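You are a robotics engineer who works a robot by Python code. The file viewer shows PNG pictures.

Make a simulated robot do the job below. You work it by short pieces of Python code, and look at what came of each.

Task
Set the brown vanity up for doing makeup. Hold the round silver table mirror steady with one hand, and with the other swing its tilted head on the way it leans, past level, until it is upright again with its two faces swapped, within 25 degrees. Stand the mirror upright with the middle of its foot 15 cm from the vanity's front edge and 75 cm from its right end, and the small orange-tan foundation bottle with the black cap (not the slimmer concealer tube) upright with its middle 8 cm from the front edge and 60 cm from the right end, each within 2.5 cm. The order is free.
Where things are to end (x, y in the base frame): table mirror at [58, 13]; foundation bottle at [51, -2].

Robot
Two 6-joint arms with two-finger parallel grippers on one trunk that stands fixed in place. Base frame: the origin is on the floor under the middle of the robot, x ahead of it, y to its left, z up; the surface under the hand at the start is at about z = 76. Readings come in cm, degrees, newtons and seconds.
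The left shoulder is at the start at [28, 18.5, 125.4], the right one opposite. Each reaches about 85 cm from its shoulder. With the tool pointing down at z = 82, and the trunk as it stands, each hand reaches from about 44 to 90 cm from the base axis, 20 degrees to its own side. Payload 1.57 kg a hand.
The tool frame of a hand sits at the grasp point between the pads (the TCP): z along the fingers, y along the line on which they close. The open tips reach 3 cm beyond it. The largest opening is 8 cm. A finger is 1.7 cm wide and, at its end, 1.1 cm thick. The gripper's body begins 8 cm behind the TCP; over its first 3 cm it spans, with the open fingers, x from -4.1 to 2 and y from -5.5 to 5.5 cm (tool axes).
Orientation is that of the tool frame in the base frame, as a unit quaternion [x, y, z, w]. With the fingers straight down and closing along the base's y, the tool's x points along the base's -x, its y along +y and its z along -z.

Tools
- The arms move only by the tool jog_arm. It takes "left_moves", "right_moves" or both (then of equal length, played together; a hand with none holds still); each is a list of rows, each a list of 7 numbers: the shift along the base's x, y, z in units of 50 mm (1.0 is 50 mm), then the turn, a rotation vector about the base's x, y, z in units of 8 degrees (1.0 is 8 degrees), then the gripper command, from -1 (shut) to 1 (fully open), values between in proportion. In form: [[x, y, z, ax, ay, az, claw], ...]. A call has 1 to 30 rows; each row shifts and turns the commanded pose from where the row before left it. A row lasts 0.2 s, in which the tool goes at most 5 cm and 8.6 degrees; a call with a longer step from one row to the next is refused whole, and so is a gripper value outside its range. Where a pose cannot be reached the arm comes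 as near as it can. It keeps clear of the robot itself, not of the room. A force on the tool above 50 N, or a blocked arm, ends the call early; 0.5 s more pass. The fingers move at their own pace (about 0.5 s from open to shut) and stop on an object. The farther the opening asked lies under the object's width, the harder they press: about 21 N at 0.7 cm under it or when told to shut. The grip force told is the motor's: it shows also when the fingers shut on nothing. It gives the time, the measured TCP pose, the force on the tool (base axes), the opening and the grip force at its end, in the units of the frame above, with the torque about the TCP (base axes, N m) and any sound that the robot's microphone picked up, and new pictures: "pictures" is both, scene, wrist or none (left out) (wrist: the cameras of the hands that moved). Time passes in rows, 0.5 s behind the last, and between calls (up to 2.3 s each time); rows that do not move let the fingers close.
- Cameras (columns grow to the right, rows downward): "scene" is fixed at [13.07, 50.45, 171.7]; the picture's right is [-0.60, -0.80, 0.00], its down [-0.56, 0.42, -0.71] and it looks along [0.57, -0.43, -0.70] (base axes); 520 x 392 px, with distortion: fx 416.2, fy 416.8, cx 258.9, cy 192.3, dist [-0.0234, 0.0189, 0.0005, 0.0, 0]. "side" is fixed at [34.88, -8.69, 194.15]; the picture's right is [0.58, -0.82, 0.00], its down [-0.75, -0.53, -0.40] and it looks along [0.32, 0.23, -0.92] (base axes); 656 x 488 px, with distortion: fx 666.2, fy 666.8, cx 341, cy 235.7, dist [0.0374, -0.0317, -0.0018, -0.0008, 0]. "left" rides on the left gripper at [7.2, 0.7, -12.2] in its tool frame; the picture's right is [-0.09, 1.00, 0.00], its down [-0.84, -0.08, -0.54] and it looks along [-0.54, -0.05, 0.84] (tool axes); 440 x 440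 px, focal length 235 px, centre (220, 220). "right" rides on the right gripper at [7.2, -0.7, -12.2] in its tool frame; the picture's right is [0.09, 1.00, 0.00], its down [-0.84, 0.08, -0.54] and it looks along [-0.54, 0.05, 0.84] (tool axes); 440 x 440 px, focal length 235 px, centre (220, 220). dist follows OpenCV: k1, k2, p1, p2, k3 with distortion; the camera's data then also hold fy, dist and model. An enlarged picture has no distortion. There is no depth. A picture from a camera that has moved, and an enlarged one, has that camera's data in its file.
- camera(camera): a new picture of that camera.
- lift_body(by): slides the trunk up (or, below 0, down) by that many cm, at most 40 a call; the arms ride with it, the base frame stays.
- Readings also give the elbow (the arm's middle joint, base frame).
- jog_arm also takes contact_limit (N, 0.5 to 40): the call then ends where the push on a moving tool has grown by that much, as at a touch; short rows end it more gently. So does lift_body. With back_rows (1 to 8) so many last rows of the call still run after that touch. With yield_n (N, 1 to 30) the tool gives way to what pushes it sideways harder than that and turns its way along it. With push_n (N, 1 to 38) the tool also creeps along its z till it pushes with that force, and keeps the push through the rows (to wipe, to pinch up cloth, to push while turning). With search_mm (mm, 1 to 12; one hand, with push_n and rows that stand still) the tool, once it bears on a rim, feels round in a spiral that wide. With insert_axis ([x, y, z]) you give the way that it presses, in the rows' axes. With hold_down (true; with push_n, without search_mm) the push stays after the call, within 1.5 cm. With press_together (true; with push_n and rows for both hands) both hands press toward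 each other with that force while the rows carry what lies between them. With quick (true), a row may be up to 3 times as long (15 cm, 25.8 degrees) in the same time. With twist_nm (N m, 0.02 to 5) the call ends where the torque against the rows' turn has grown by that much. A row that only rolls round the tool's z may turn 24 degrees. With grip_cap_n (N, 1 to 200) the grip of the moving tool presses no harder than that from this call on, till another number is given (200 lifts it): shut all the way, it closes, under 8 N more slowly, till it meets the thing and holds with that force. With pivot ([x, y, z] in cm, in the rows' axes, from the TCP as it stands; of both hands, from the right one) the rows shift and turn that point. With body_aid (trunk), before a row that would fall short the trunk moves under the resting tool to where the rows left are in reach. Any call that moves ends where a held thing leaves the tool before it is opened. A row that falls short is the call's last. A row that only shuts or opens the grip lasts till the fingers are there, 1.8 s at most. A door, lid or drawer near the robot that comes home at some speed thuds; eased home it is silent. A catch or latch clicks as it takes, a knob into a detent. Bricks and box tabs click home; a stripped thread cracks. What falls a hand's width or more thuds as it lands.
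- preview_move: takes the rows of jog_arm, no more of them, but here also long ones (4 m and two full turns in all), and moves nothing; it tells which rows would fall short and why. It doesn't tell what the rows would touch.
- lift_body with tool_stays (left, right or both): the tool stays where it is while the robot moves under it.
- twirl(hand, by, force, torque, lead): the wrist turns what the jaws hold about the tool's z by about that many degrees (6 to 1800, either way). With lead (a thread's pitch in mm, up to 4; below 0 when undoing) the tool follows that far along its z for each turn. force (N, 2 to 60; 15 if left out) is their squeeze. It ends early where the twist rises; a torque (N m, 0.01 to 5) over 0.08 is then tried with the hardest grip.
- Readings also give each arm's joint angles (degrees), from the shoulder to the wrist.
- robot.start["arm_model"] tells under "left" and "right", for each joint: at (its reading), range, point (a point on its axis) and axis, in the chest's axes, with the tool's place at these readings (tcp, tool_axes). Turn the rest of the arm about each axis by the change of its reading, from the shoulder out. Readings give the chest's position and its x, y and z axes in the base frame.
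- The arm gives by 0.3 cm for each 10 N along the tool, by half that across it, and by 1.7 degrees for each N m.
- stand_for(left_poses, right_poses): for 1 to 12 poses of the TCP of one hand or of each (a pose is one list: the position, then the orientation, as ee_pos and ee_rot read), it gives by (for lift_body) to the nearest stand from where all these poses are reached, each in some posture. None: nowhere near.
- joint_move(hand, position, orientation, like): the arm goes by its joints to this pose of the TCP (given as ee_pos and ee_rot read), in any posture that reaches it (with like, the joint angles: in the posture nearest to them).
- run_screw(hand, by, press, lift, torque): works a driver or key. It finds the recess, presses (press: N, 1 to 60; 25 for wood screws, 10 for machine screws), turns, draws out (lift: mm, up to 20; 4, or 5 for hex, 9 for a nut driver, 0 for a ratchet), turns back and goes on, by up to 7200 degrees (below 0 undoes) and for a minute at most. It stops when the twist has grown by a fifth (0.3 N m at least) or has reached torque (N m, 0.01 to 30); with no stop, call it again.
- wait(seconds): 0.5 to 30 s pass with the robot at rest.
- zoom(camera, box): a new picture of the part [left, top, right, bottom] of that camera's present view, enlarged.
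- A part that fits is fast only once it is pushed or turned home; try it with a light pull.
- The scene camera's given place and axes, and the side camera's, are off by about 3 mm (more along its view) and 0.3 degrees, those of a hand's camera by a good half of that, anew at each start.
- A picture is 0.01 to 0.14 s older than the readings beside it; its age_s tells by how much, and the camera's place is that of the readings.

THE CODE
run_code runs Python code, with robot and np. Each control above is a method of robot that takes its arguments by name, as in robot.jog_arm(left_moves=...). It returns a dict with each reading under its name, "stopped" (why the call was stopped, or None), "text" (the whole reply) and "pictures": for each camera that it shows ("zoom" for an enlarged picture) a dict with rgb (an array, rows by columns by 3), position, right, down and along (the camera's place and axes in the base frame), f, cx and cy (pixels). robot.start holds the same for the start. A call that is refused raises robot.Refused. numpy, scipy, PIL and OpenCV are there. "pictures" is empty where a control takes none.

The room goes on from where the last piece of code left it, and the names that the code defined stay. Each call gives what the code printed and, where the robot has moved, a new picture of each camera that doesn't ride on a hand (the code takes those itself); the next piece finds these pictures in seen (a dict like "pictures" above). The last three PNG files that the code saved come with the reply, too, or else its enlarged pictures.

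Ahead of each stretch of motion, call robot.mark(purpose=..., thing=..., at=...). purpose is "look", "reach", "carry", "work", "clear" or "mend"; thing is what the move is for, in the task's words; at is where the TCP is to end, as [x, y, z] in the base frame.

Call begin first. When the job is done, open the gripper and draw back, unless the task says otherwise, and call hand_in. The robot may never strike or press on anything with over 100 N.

Request:
begin()

```text
The code runs in /workdir/runs/start0.
t: 0.0
left_ee_pos: [53.2, 33.3, 143.35]
left_ee_rot: [0.0, 1.0, 0.0, 0.001]
left_force: [-0.8, 0.6, -0.7]
left_wrist_torque: [0.01, -0.03, -0.04]
left_grip_width: 7.96
left_finger_force: 0.1
left_joint angles: [30.5, -4.9, 0.0, 87.5, 0.0, 97.4, -30.5]
left_elbow: [28.85, 18.95, 158.45]
right_ee_pos: [56.76, -22.01, 131.31]
right_ee_rot: [0.001, 1.0, 0.0, 0.0]
right_force: [0.0, -0.5, 0.1]
right_wrist_torque: [-0.01, 0.02, 0.01]
right_grip_width: 7.97
right_finger_force: 0.1
right_joint angles: [7.0, -6.2, 0.0, 112.5, 0.0, 73.6, -6.9]
right_elbow: [27.98, -18.58, 158.48]
trunk travel left (down, up): [-84.9, 14.1]
chest position: [28.1, -0.11, 125.41]
chest axes: [[1.0, -0.0002, -0.0001], [0.0002, 1.0, 0.0], [0.0001, 0.0, 1.0]]
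at 0 s; pictures: scene, side
```

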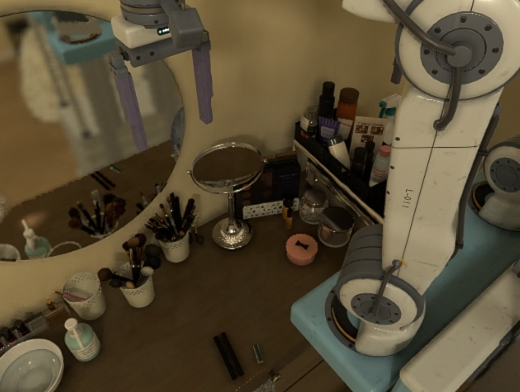

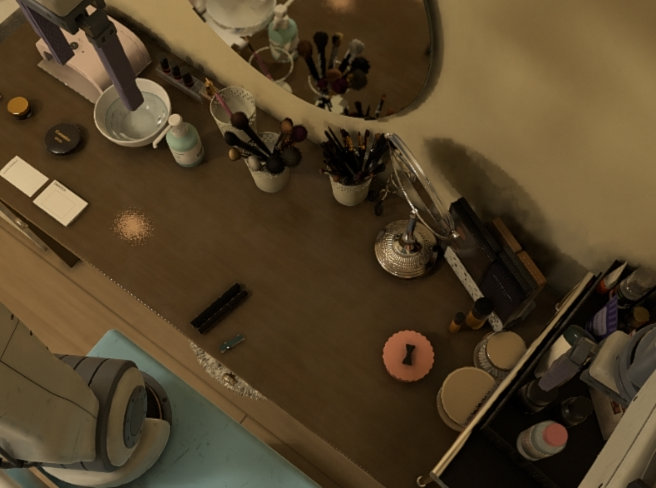

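```python
import json
from PIL import Image
print(robot.start.keys())
print(json.dumps(robot.start["arm_model"],indent=0)[:3000])
z1=robot.zoom(camera="scene",box=[170,120,330,280])
z2=robot.zoom(camera="side",box=[350,120,530,300])
z3=robot.zoom(camera="side",box=[420,270,530,380])
print(z1['text'])
print({k:v for k,v in z1['pictures']['zoom'].items() if k!='rgb'})
```

```text
dict_keys(['stopped', 'text', 't', 'left_ee_pos', 'left_ee_rot', 'left_force', 'left_wrist_torque', 'left_grip_width', 'left_finger_force', 'left_joint angles', 'left_elbow', 'right_ee_pos', 'right_ee_rot', 'right_force', 'right_wrist_torque', 'right_grip_width', 'right_finger_force', 'right_joint angles', 'right_elbow', 'trunk travel left (down, up)', 'chest position', 'chest axes', 'pictures', 'arm_model'])
{
"left": {
"at": [
30.5,
-4.91,
0.0,
87.52,
-0.01,
97.39,
-30.52
],
"range": [
[
-112.0,
112.0
],
[
-18.0,
155.0
],
[
0.0,
0.0
],
[
2.0,
147.0
],
[
-164.0,
164.0
],
[
-115.0,
115.0
],
[
-172.0,
172.0
]
],
"point": [
[
-0.01,
18.5,
-9.99
],
[
-0.01,
18.5,
0.01
],
[
-0.74,
18.07,
9.83
],
[
0.61,
18.87,
33.06
],
[
8.19,
23.33,
37.77
],
[
25.12,
33.3,
40.32
],
[
25.12,
33.3,
33.32
]
],
"axis": [
[
-0.0001,
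0.0,
1.0
],
[
-0.5076,
0.8616,
0.0
],
[
0.0,
0.0,
0.0
],
[
-0.5076,
0.8616,
0.0
],
[
-0.8544,
-0.5034,
-0.1286
],
[
-0.5076,
0.8616,
0.0001
],
[
0.0,
-0.0001,
1.0
]
],
"slides": [
false,
false,
false,
false,
false,
false,
false
],
"tcp": [
25.12,
33.31,
17.82
],
"tool_axes": [
[
-1.0,
0.0002,
0.0
],
[
0.0002,
1.0,
0.0001
],
[
0.0,
0.0001,
-1.0
]
]
},
"right": {
"at": [
6.99,
-6.17,
0.0,
112.5,
-0.04,
73.6,
-6.88
],
"range": [
[
-112.0,
112.0
],
[
-18.0,
155.0
],
[
0.0,
0.0
],
[
2.0,
147.0
],
[
-164.0,
164.0
],
[
-115.0,
115.0
],
[
-172.0,
172.0
]
],
"point": [
[
-0.01,
-18.5,
-9.99
],
[
-0.01,
-18.5,
0.01
],
[
-1.06,
-18.37,
9.81
],
[
-0.01,
-18.5,
33.06
],
[
9.86,
-19.71,
33.85
],
[
28.74,
-22.03,
28.27
],
[
28.74,
-22.03,
21.27
]
],
"axis": [
[
0.0001,
0.0,
-1.0
],
[
0.1217,
0.9926,
0.0
],
[
0.0,
0.0,
0.0
],
[
0.1217,
0.9926,
0.0
],
[
0.9525,
-0.1168,
-0.2812
],
[
0.1215,
0.9926,
-0.0007
],
[
0.0011,
-0.0008,
-1.0
]
],
"slides": [
false,
false,
false,
false,
false,
false,
false
],
"tcp": [
28.76,
-22.04,
5.77
],
"tool_axes": [
[
-1.0,
0.0017,
-0.0011
],
[
0.0017,
1.0,
-0.0008
],
[
0.0011,
-0.0008,
-1.0
]
]
}
}
2.45 times; it has an f, cx and cy of its own
{'position': array([ 13.07,  50.45, 171.7 ]), 'right': array([-0.6033, -0.7975,  0.    ]), 'down': array([-0.5602,  0.4238, -0.7117]), 'along': array([ 0.5676, -0.4294, -0.7025]), 'f': 1018.3, 'cx': 281.8, 'cy': 176.9, 'age_s': 0.03}
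at 0 s; pictures: 002_zoom.png, 003_zoom.png, 004_zoom.png
```

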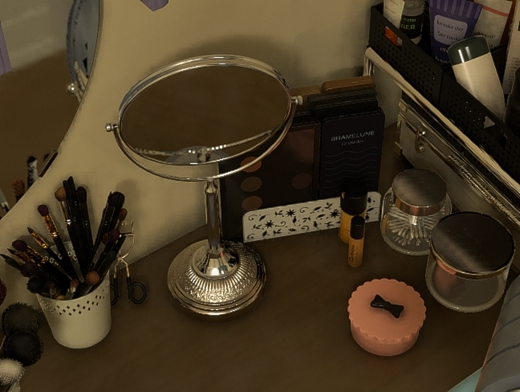

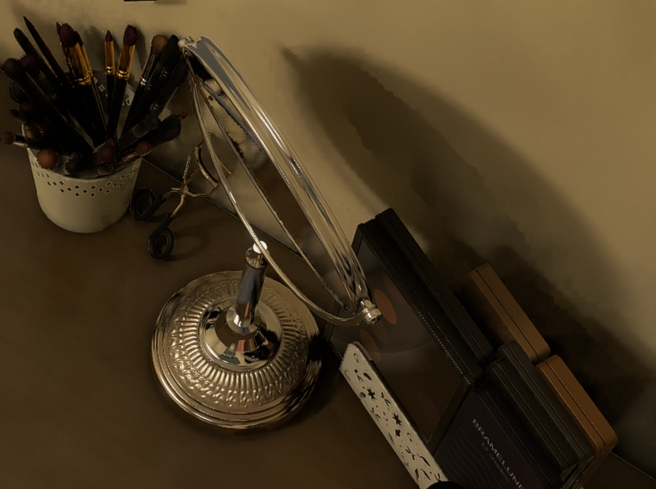

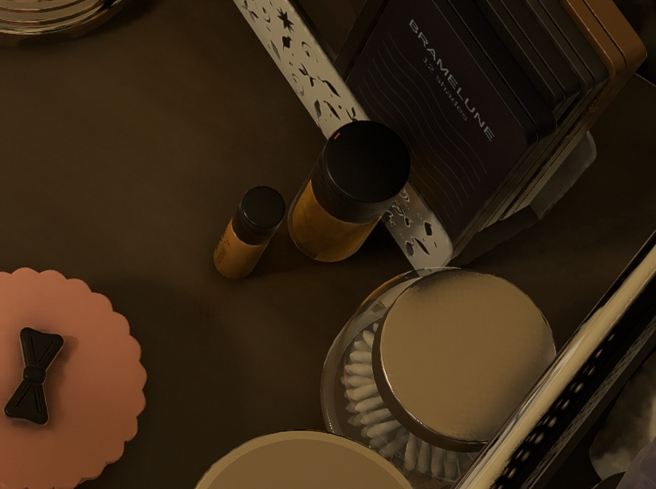

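```python
import cv2
from scipy.spatial.transform import Rotation as Rot
np.set_printoptions(precision=2,suppress=True)
def ray(p,u,v):
    d=p['along']+p['right']*(u-p['cx'])/p['f']+p['down']*(v-p['cy'])/p.get('fy',p['f'])
    return np.array(p['position'],float),d/np.linalg.norm(d)
def onz(p,u,v,z):
    o,d=ray(p,u,v); return o+d*(z-o[2])/d[2]
def tri(*obs):
    A=np.zeros((3,3));b=np.zeros(3)
    rs=[ray(*o) for o in obs]
    for o,d in rs:
        M=np.eye(3)-np.outer(d,d);A+=M;b+=M@o
    x=np.linalg.solve(A,b)
    return x,[float(np.linalg.norm(np.cross(x-o,d))) for o,d in rs]
def proj(p,X):
    X=np.atleast_2d(X)-p['position']
    z=X@p['along']
    return np.stack([p['cx']+p['f']*(X@p['right'])/z,p['cy']+p.get('fy',p['f'])*(X@p['down'])/z],1)
def bright(rgb,g=0.6):
    return (255*(rgb/255.)**g).astype(np.uint8)
def save(p,name,s=2,g=0.6,pts=None,grid=50,lines=None):
    im=cv2.resize(bright(p['rgb'],g),None,fx=s,fy=s,interpolation=cv2.INTER_CUBIC)
    h,w=p['rgb'].shape[:2]
    if grid:
        for u in range(0,w,grid):
            x=int((u+.5)*s);cv2.line(im,(x,0),(x,8),(0,255,255),1);cv2.putText(im,str(u),(x+2,20),0,.4,(0,255,255))
        for v in range(0,h,grid):
            y=int((v+.5)*s);cv2.line(im,(0,y),(8,y),(0,255,255),1);cv2.putText(im,str(v),(10,y+4),0,.4,(0,255,255))
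        for u in range(0,w,grid):
            for v in range(0,h,grid):
                cv2.circle(im,(int((u+.5)*s),int((v+.5)*s)),1,(0,255,255),-1)
    if pts is not None:
        for q in proj(p,pts):
            if np.all(np.abs(q)<5000): cv2.circle(im,(int((q[0]+.5)*s),int((q[1]+.5)*s)),1,(255,0,0),-1)
    Image.fromarray(im).save(name)
def Z(cam,box): return robot.zoom(camera=cam,box=box)['pictures']['zoom']
A1=Z('scene',[180,130,280,205]);A2=Z('side',[360,122,490,252])
L0=robot.camera(camera='left')['pictures']['left'];R0=robot.camera(camera='right')['pictures']['right']
save(A1,'a1.png');save(A2,'a2.png')
Image.fromarray(bright(np.hstack([L0['rgb'],R0['rgb']]))).resize((1760,880)).save('h.png')
```

```text
at 0 s; pictures: a1.png, a2.png, h.png
```

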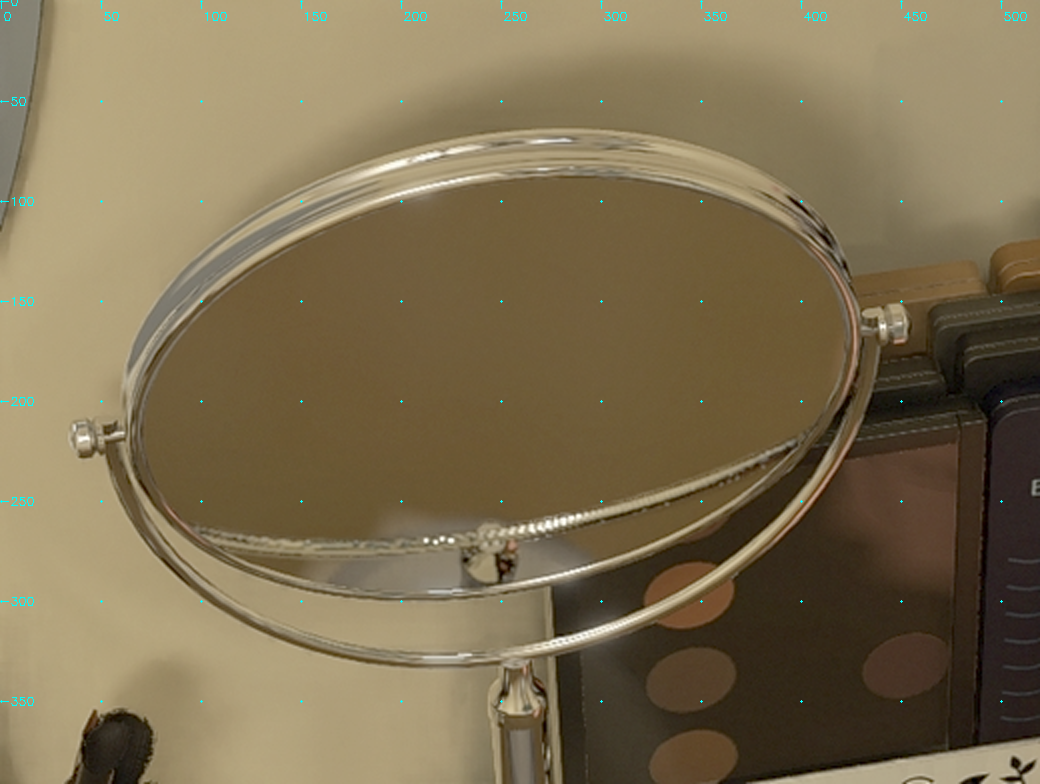

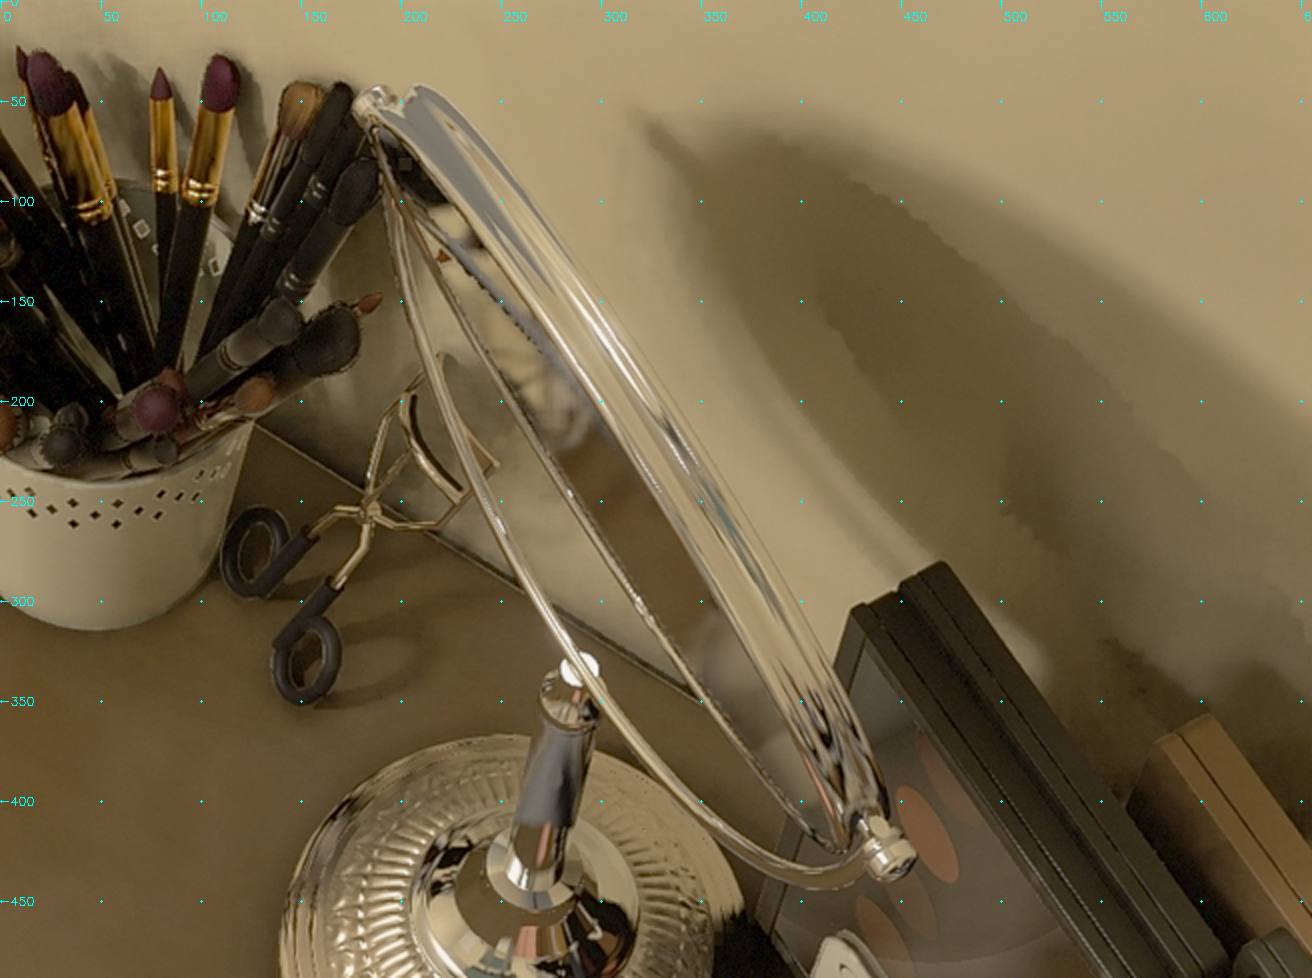

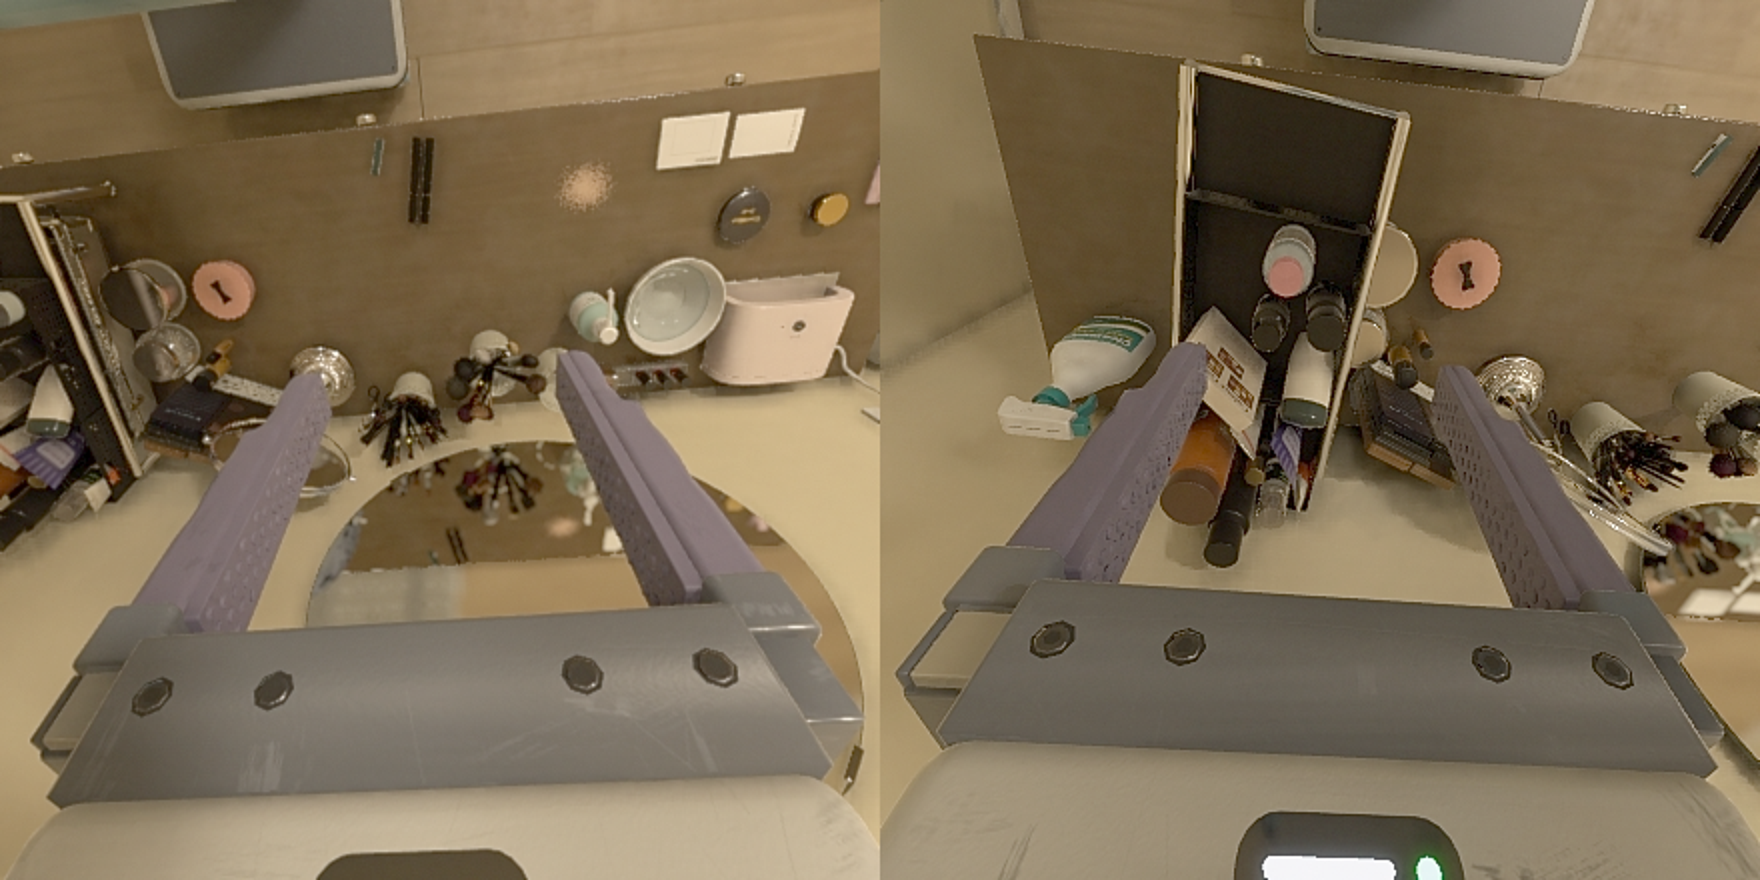

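```python
PL=tri((A1,41,218.5),(A2,186,52));PR=tri((A1,447,161),(A2,445,429));print(PL,PR)
print('stemtop',tri((A1,257,331),(A2,290,334)))
B1=Z('scene',[200,185,285,255]);B2=Z('side',[365,205,455,290])
save(B1,'b1.png');save(B2,'b2.png')
C2=Z('right',[220,130,400,310]);save(C2,'c2.png')
```

```text
(array([ 85.23,  18.05, 102.77]), [0.06464790897450502, 0.0646479089744933]) (array([ 76.75,   0.03, 102.84]), [0.01670237620145169, 0.016702376201432095])
stemtop (array([81.12,  8.98, 93.02]), [0.0815686552876839, 0.08156865528768617])
at 0 s; pictures: b1.png, b2.png, c2.png
```

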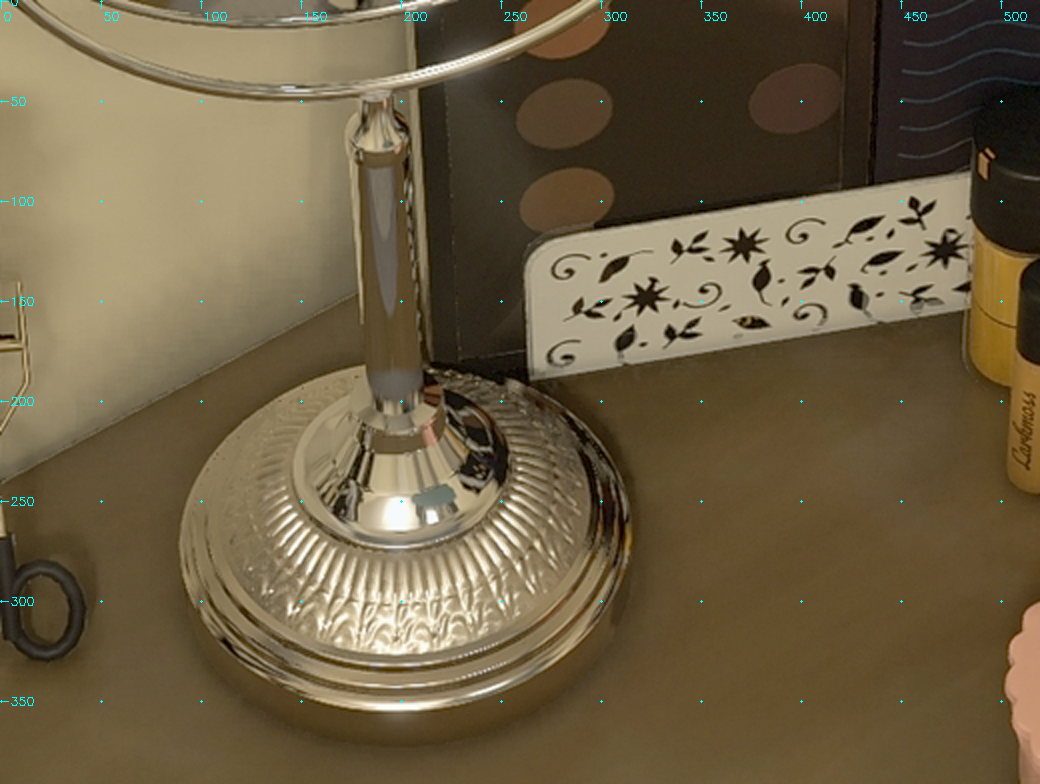

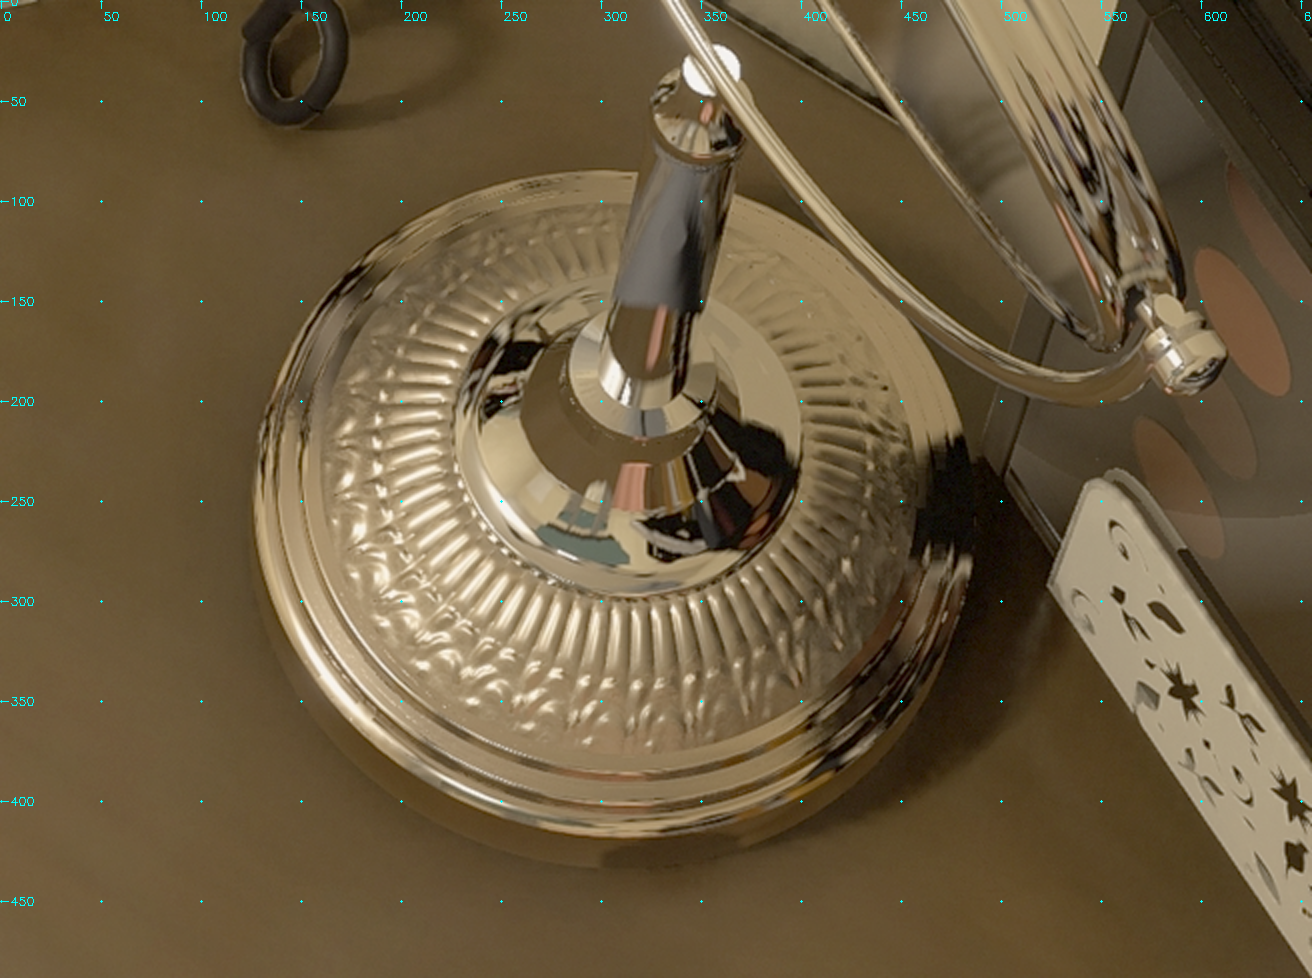

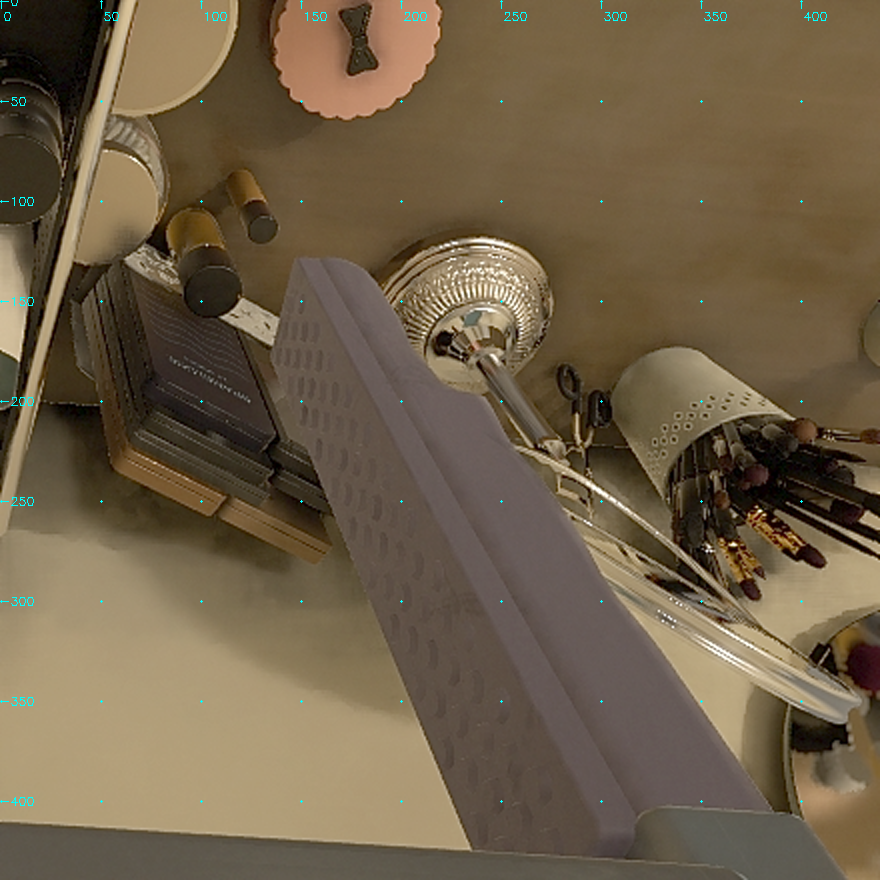

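```python
from scipy.optimize import least_squares
C=(PL[0]+PR[0])/2; ax=PL[0]-PR[0]; ax[2]=0; ax/=np.linalg.norm(ax); up=np.array([0,0,1.]); nf=np.cross(up,ax)
print(C,ax,nf,np.degrees(np.arctan2(ax[0],ax[1])))
def ring(C,ax,tilt,r,off,n=90):
    nf=np.cross(up,ax);t=np.radians(tilt)
    u=up*np.cos(t)+nf*np.sin(t); nn=nf*np.cos(t)-up*np.sin(t)
    a=np.linspace(0,2*np.pi,n)[:,None]
    return C+off*nn+r*(np.cos(a)*ax+np.sin(a)*u)
p1=np.array([(570,177),(400,199),(300,238),(200,315),(146,430),(200,530),(300,578),(430,594),(600,569),(720,515),(800,440),(846,330),(800,236),(700,190)])/2
p2=np.array([(500,258),(600,410),(720,610),(800,765),(700,685),(600,535),(500,375)])/2
def res(x):
    R=ring(C,ax,x[0],x[1],x[2],2000)
    o=[]
    for P,pp in((A1,p1),(A2,p2)):
        q=proj(P,R)
        o+= [np.min(np.linalg.norm(q-k,axis=1)) for k in pp]
    return o
s=least_squares(res,[15,8.5,.5],diff_step=1e-2);print(s.x,np.array(res(s.x)))
def circ(c,r,n=60):
    a=np.linspace(0,2*np.pi,n);return np.array(c)+r*np.stack([np.cos(a),np.sin(a),0*a],1)
print('table z',tri((B1,266,189),(B2,524,292)))
print('stem base',tri((B1,198,201),(B2,321,183)))
print('collar',tri((B1,190,68),(B2,349,57)))
for P in (B1,B2): print('scale',(np.array([81,9,85])-P['position'])@P['along']/P['f'])
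pts=np.vstack([ring(C,ax,s.x[0],8.9,.6),ring(C,ax,s.x[0],8.9,-.6)])
save(A2,'a2.png',pts=pts)
D1=Z('scene',[265,175,365,270]);D2=Z('side',[420,275,530,375])
save(D1,'d1.png');save(D2,'d2.png')
```

```text
[ 80.99   9.04 102.81] [0.43 0.9  0.  ] [-0.9   0.43  0.  ] 25.202927448883713
[14.91  8.61  0.55] [0.5  0.55 0.16 2.96 4.06 1.97 0.46 2.46 4.22 3.68 0.19 0.69 3.09 1.37
 2.31 0.4  1.49 3.22 2.42 3.33 3.19]
table z (array([84.54,  2.38, 75.31]), [0.03650422659638772, 0.036504226596360344])
stem base (array([81.13,  8.97, 81.95]), [0.10279562281855598, 0.102795622818556])
collar (array([80.97,  8.97, 91.76]), [0.07592628082834568, 0.07592628082833368])
scale 0.05034019404138404
scale 0.031086391809051782
at 0 s; pictures: a2.png, d1.png, d2.png
```

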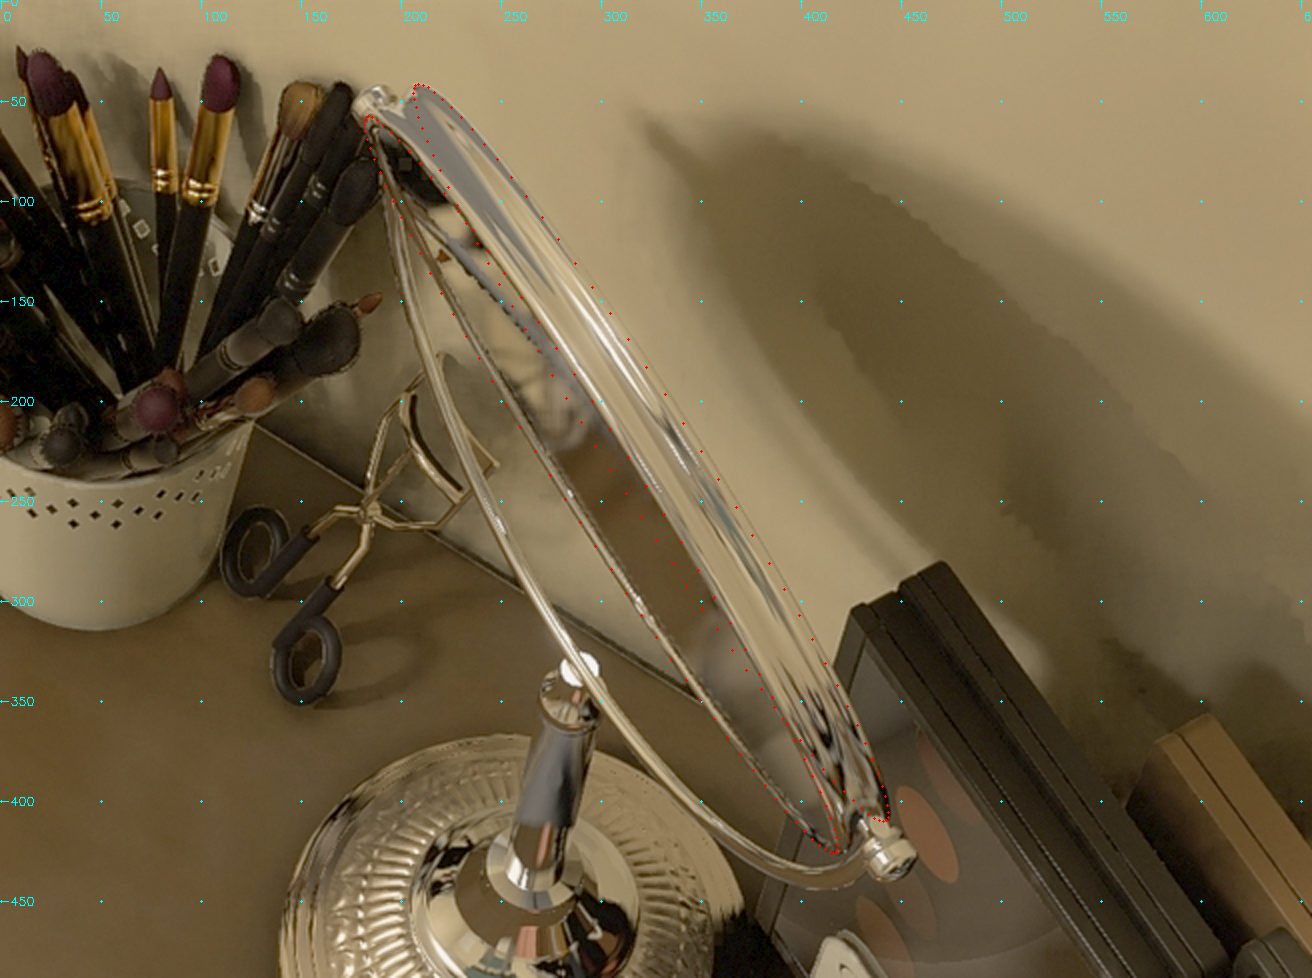

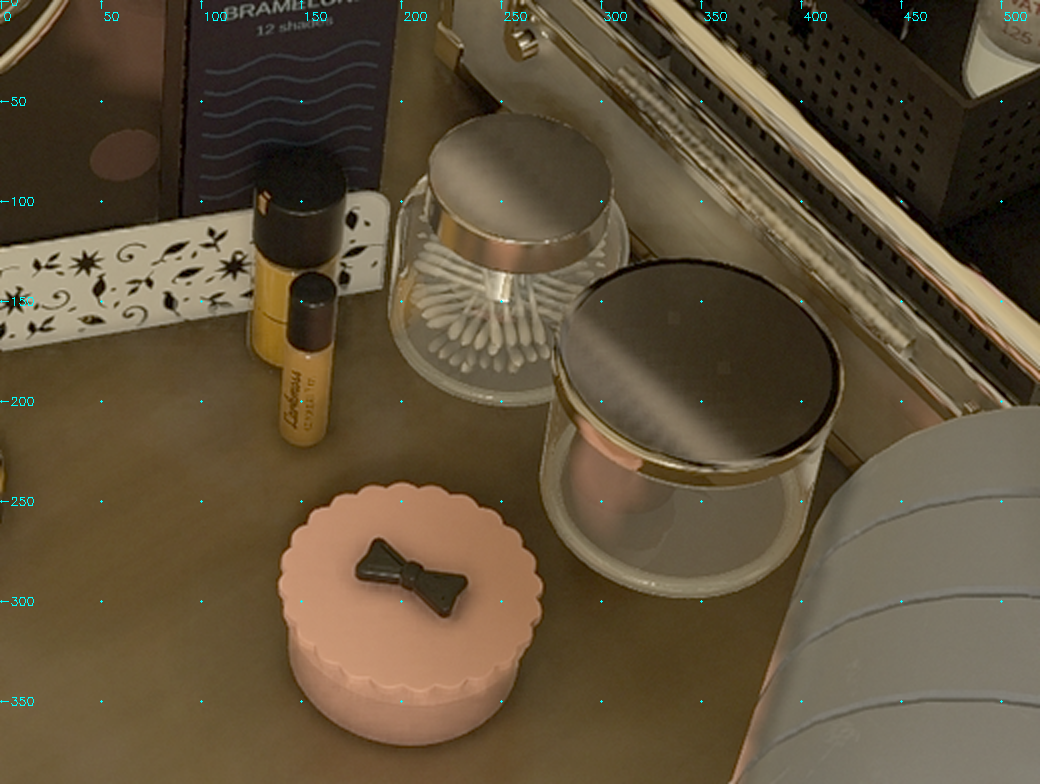

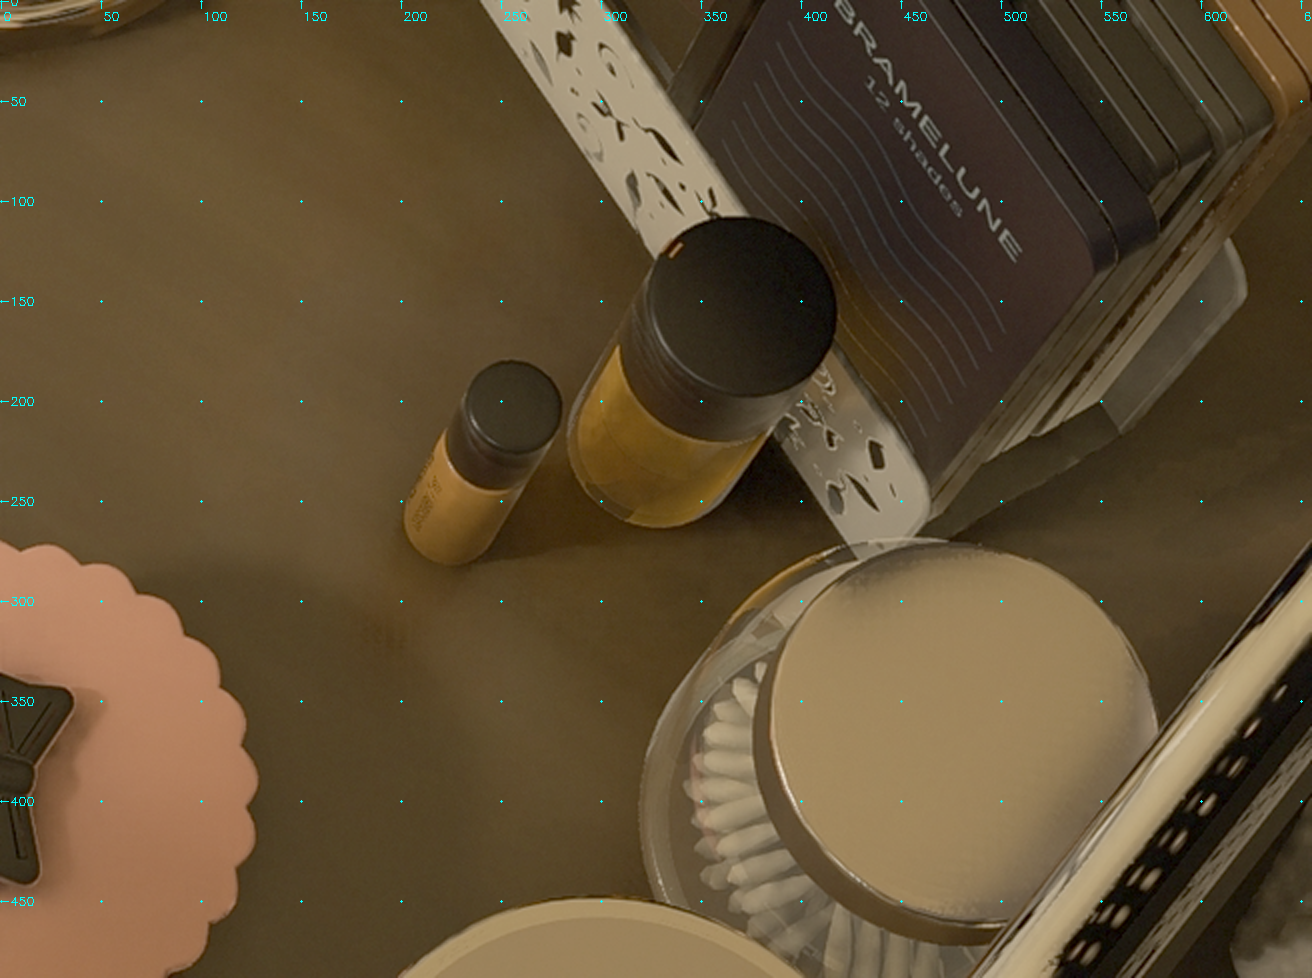

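```python
print('bottle top',tri((D1,149.5,88.5),(D2,371,152),(C2,105.5,145)))
print('conc top',tri((D1,156.5,144),(D2,256.5,202.5),(C2,131,114)))
print('bottle bottom',onz(D2,328,219,75.4), 'conc',onz(D2,224.5,259,75.4),onz(D1,151,213,75.4))
print('scale',(np.array([76,-9,83])-D2['position'])@D2['along']/D2['f'],(np.array([76,-9,83])-D1['position'])@D1['along']/D1['f'])
print('swab jar',tri((D1,260,89),(D2,482,365)))
print('pink',tri((D1,206,287),(D2,7,387)))
S1=Z('scene',[150,60,420,300]);S2=Z('side',[380,180,656,488]);S3=Z('right',[100,10,360,290])
save(S1,'s1.png',s=3);save(S2,'s2.png',s=2);save(S3,'s3.png',s=2)
```

```text
bottle top (array([76.59, -8.64, 84.73]), [0.1424717058433674, 0.2747920473469588, 0.2680411178615491])
conc top (array([73.06, -6.3 , 83.57]), [0.08081307605262449, 0.3012919830952523, 0.2467211230264068])
bottle bottom [77.06 -8.93 75.4 ] conc [73.49 -6.57 75.4 ] [73.54 -6.65 75.4 ]
scale 0.03535645411605938 0.07206266651113963
swab jar (array([ 72.88, -15.91,  83.28]), [0.011787460786241438, 0.011787460786235012])
pink (array([63.59, -2.82, 79.7 ]), [0.044201372016368, 0.04420137201634264])
at 0 s; pictures: s1.png, s2.png, s3.png
```

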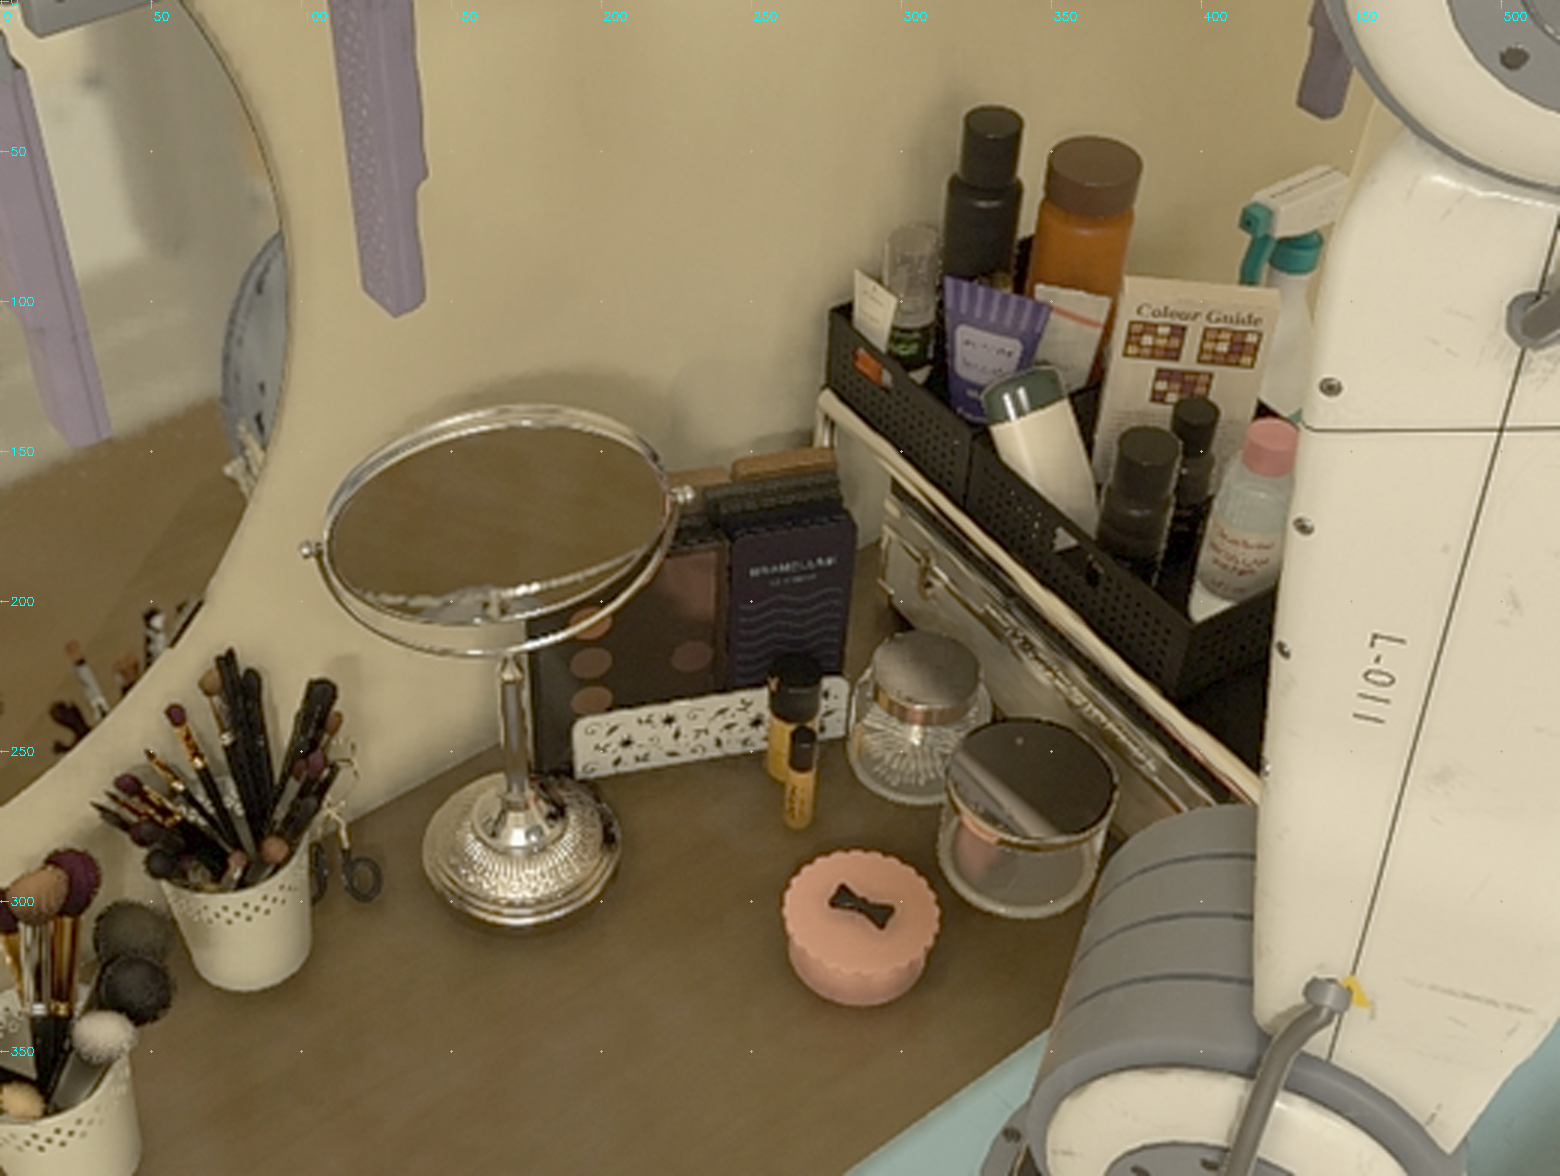

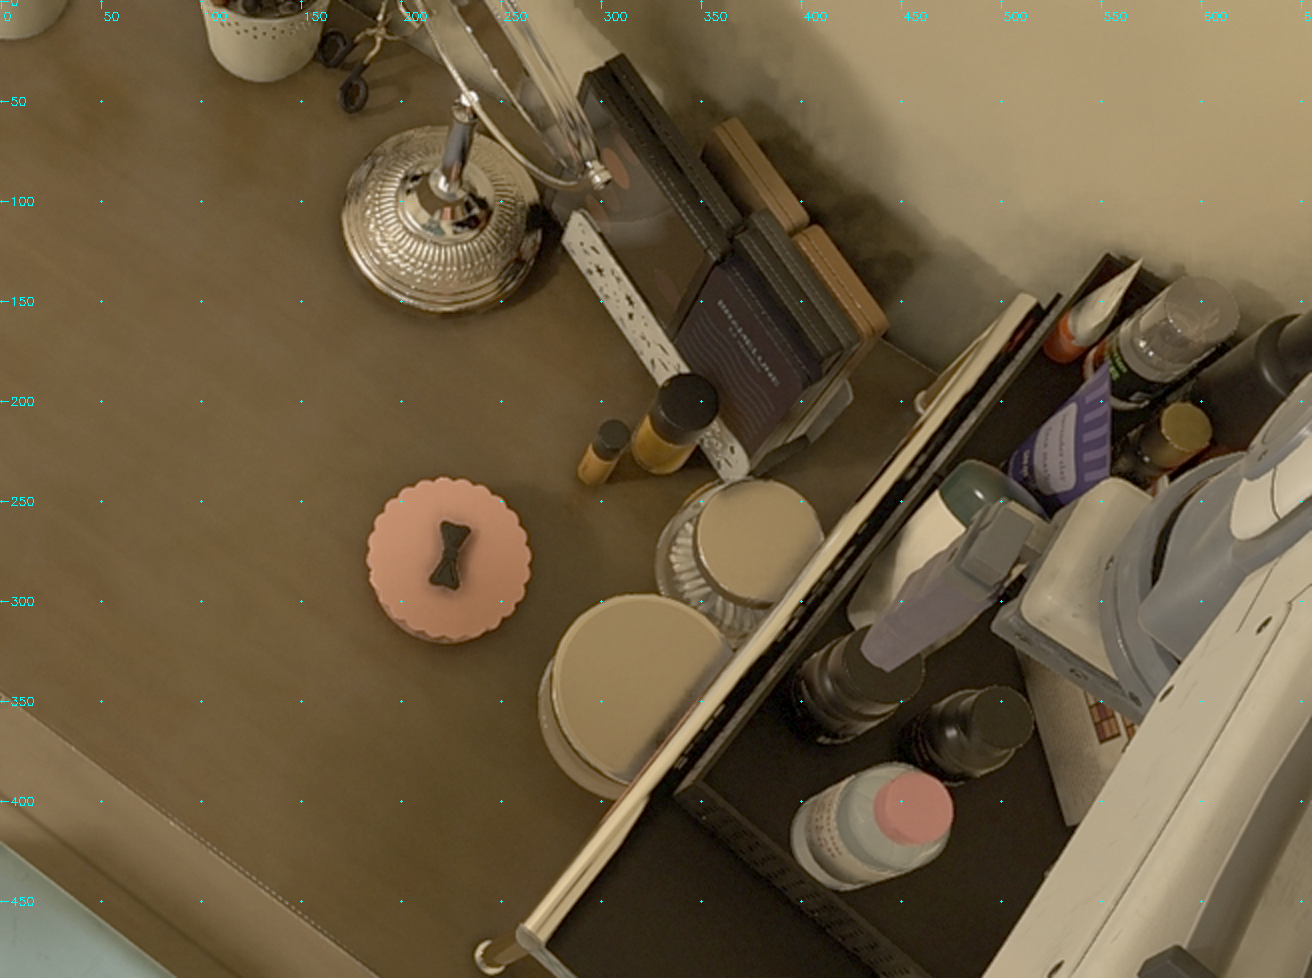

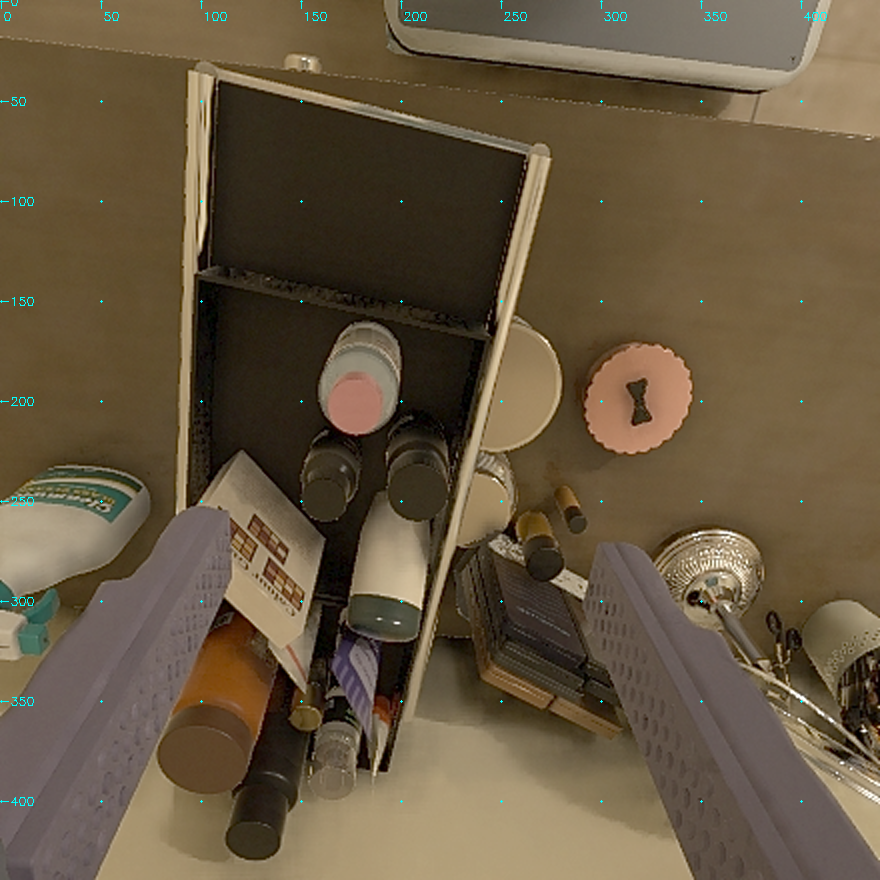

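```python
print('rack back-left top',tri((S1,275,132),(S2,513,150),(S3,204,358)))
print('rack front-left top',tri((S2,264,467),(S3,270,76)))
print('rack front-left foot',onz(S2,245,478,75.5))
print('basket fl top',tri((S1,396,210),(S2,341,396),(S3,244,168)))
print('basket bl top',tri((S1,276,103),(S2,555,127),(S3,195,385)))
print('palette front R top',tri((S1,284,175),(S2,404,194)))
print('palette front L top',tri((S1,244,180),(S2,360,131)))
print('palette brown R top',tri((S1,277,150),(S2,443,164),(S3,240,338)))
print('holder R top',tri((D1,192,98),(D2,461,243)))
print('holder L top',tri((B1,267,122),(B2,548,240)))
print('big jar',tri((S1,344,260),(S2,322,345)))
print('white bottle',tri((S1,341,127),(S2,495,253),(S3,191,312)))
print('pink cap',tri((S1,424,145),(S2,457,403),(S3,177,203)))
print('black cap',tri((S1,382,148),(S3,208,246)))
print('tall black',tri((S1,331,41),(S3,126,417)))
for u,v in [(0,345),(190,488)]: print('front edge',onz(S2,u,v,75.5))
for u,v in [(0,19),(440,68)]: print('front edge',onz(S3,u,v,75.5))
print('right corner',onz(R0,(975-880)/2,35/2,75.5),onz(R0,(1050-880)/2,380/2,75.5))
print('back',onz(S2,455,178,75.5),onz(A2,130,212,75.5))
T1=Z('side',[150,250,290,390]);T2=Z('scene',[190,300,300,390])
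save(T1,'t1.png');save(T2,'t2.png')
```

```text
rack back-left top (array([ 87.65, -19.7 ,  93.44]), [0.05480540900064959, 0.3810533268566017, 0.34812097302280565])
rack front-left top (array([ 47.6 , -15.7 ,  94.13]), [0.03997422679117492, 0.03997422679117947])
rack front-left foot [ 47.92 -15.94  75.5 ]
basket fl top (array([ 56.4 , -17.64,  98.15]), [0.3126537565707403, 0.41470974427400165, 0.10653413869329025])
basket bl top (array([ 89.49, -21.16,  98.4 ]), [0.08180356044865406, 0.5830630633537799, 0.5211455480332249])
palette front R top (array([ 77.72, -13.37,  92.9 ]), [0.10416482249440864, 0.10416482249438795])
palette front L top (array([80.61, -6.47, 93.46]), [0.03756993184423539, 0.0375699318442234])
palette brown R top (array([ 81.29, -14.56,  95.79]), [0.09336857452154032, 0.31504624501699696, 0.2387475225873615])
holder R top (array([ 77.19, -13.29,  80.51]), [0.062202196212696834, 0.06220219621270493])
holder L top (array([84.3 ,  2.23, 80.75]), [0.040091745307751836, 0.04009174530774486])
big jar (array([ 62.66, -14.98,  82.85]), [0.026803228961835242, 0.026803228961856707])
white bottle (array([ 74.02, -22.29, 101.51]), [0.20280774717625608, 0.1504327714032995, 0.05466833739529375])
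pink cap (array([ 59.21, -24.72, 105.98]), [0.14123884006187878, 0.16674798860831833, 0.14647694944832731])
black cap (array([ 64.07, -21.02, 104.  ]), [0.14813340236988667, 0.14813340236987688])
tall black (array([ 85.55, -29.57, 109.92]), [0.19664271479189804, 0.19664271479191867])
front edge [43.89 13.54 75.5 ]
front edge [ 43.76 -11.77  75.5 ]
front edge [ 43.69 -52.47  75.5 ]
front edge [43.51 12.12 75.5 ]
right corner [ 43.74 -61.67  75.5 ] [ 85.99 -62.67  75.5 ]
back [ 90.15 -18.14  75.5 ] [90.34 22.98 75.5 ]
at 0 s; pictures: t1.png, t2.png
```

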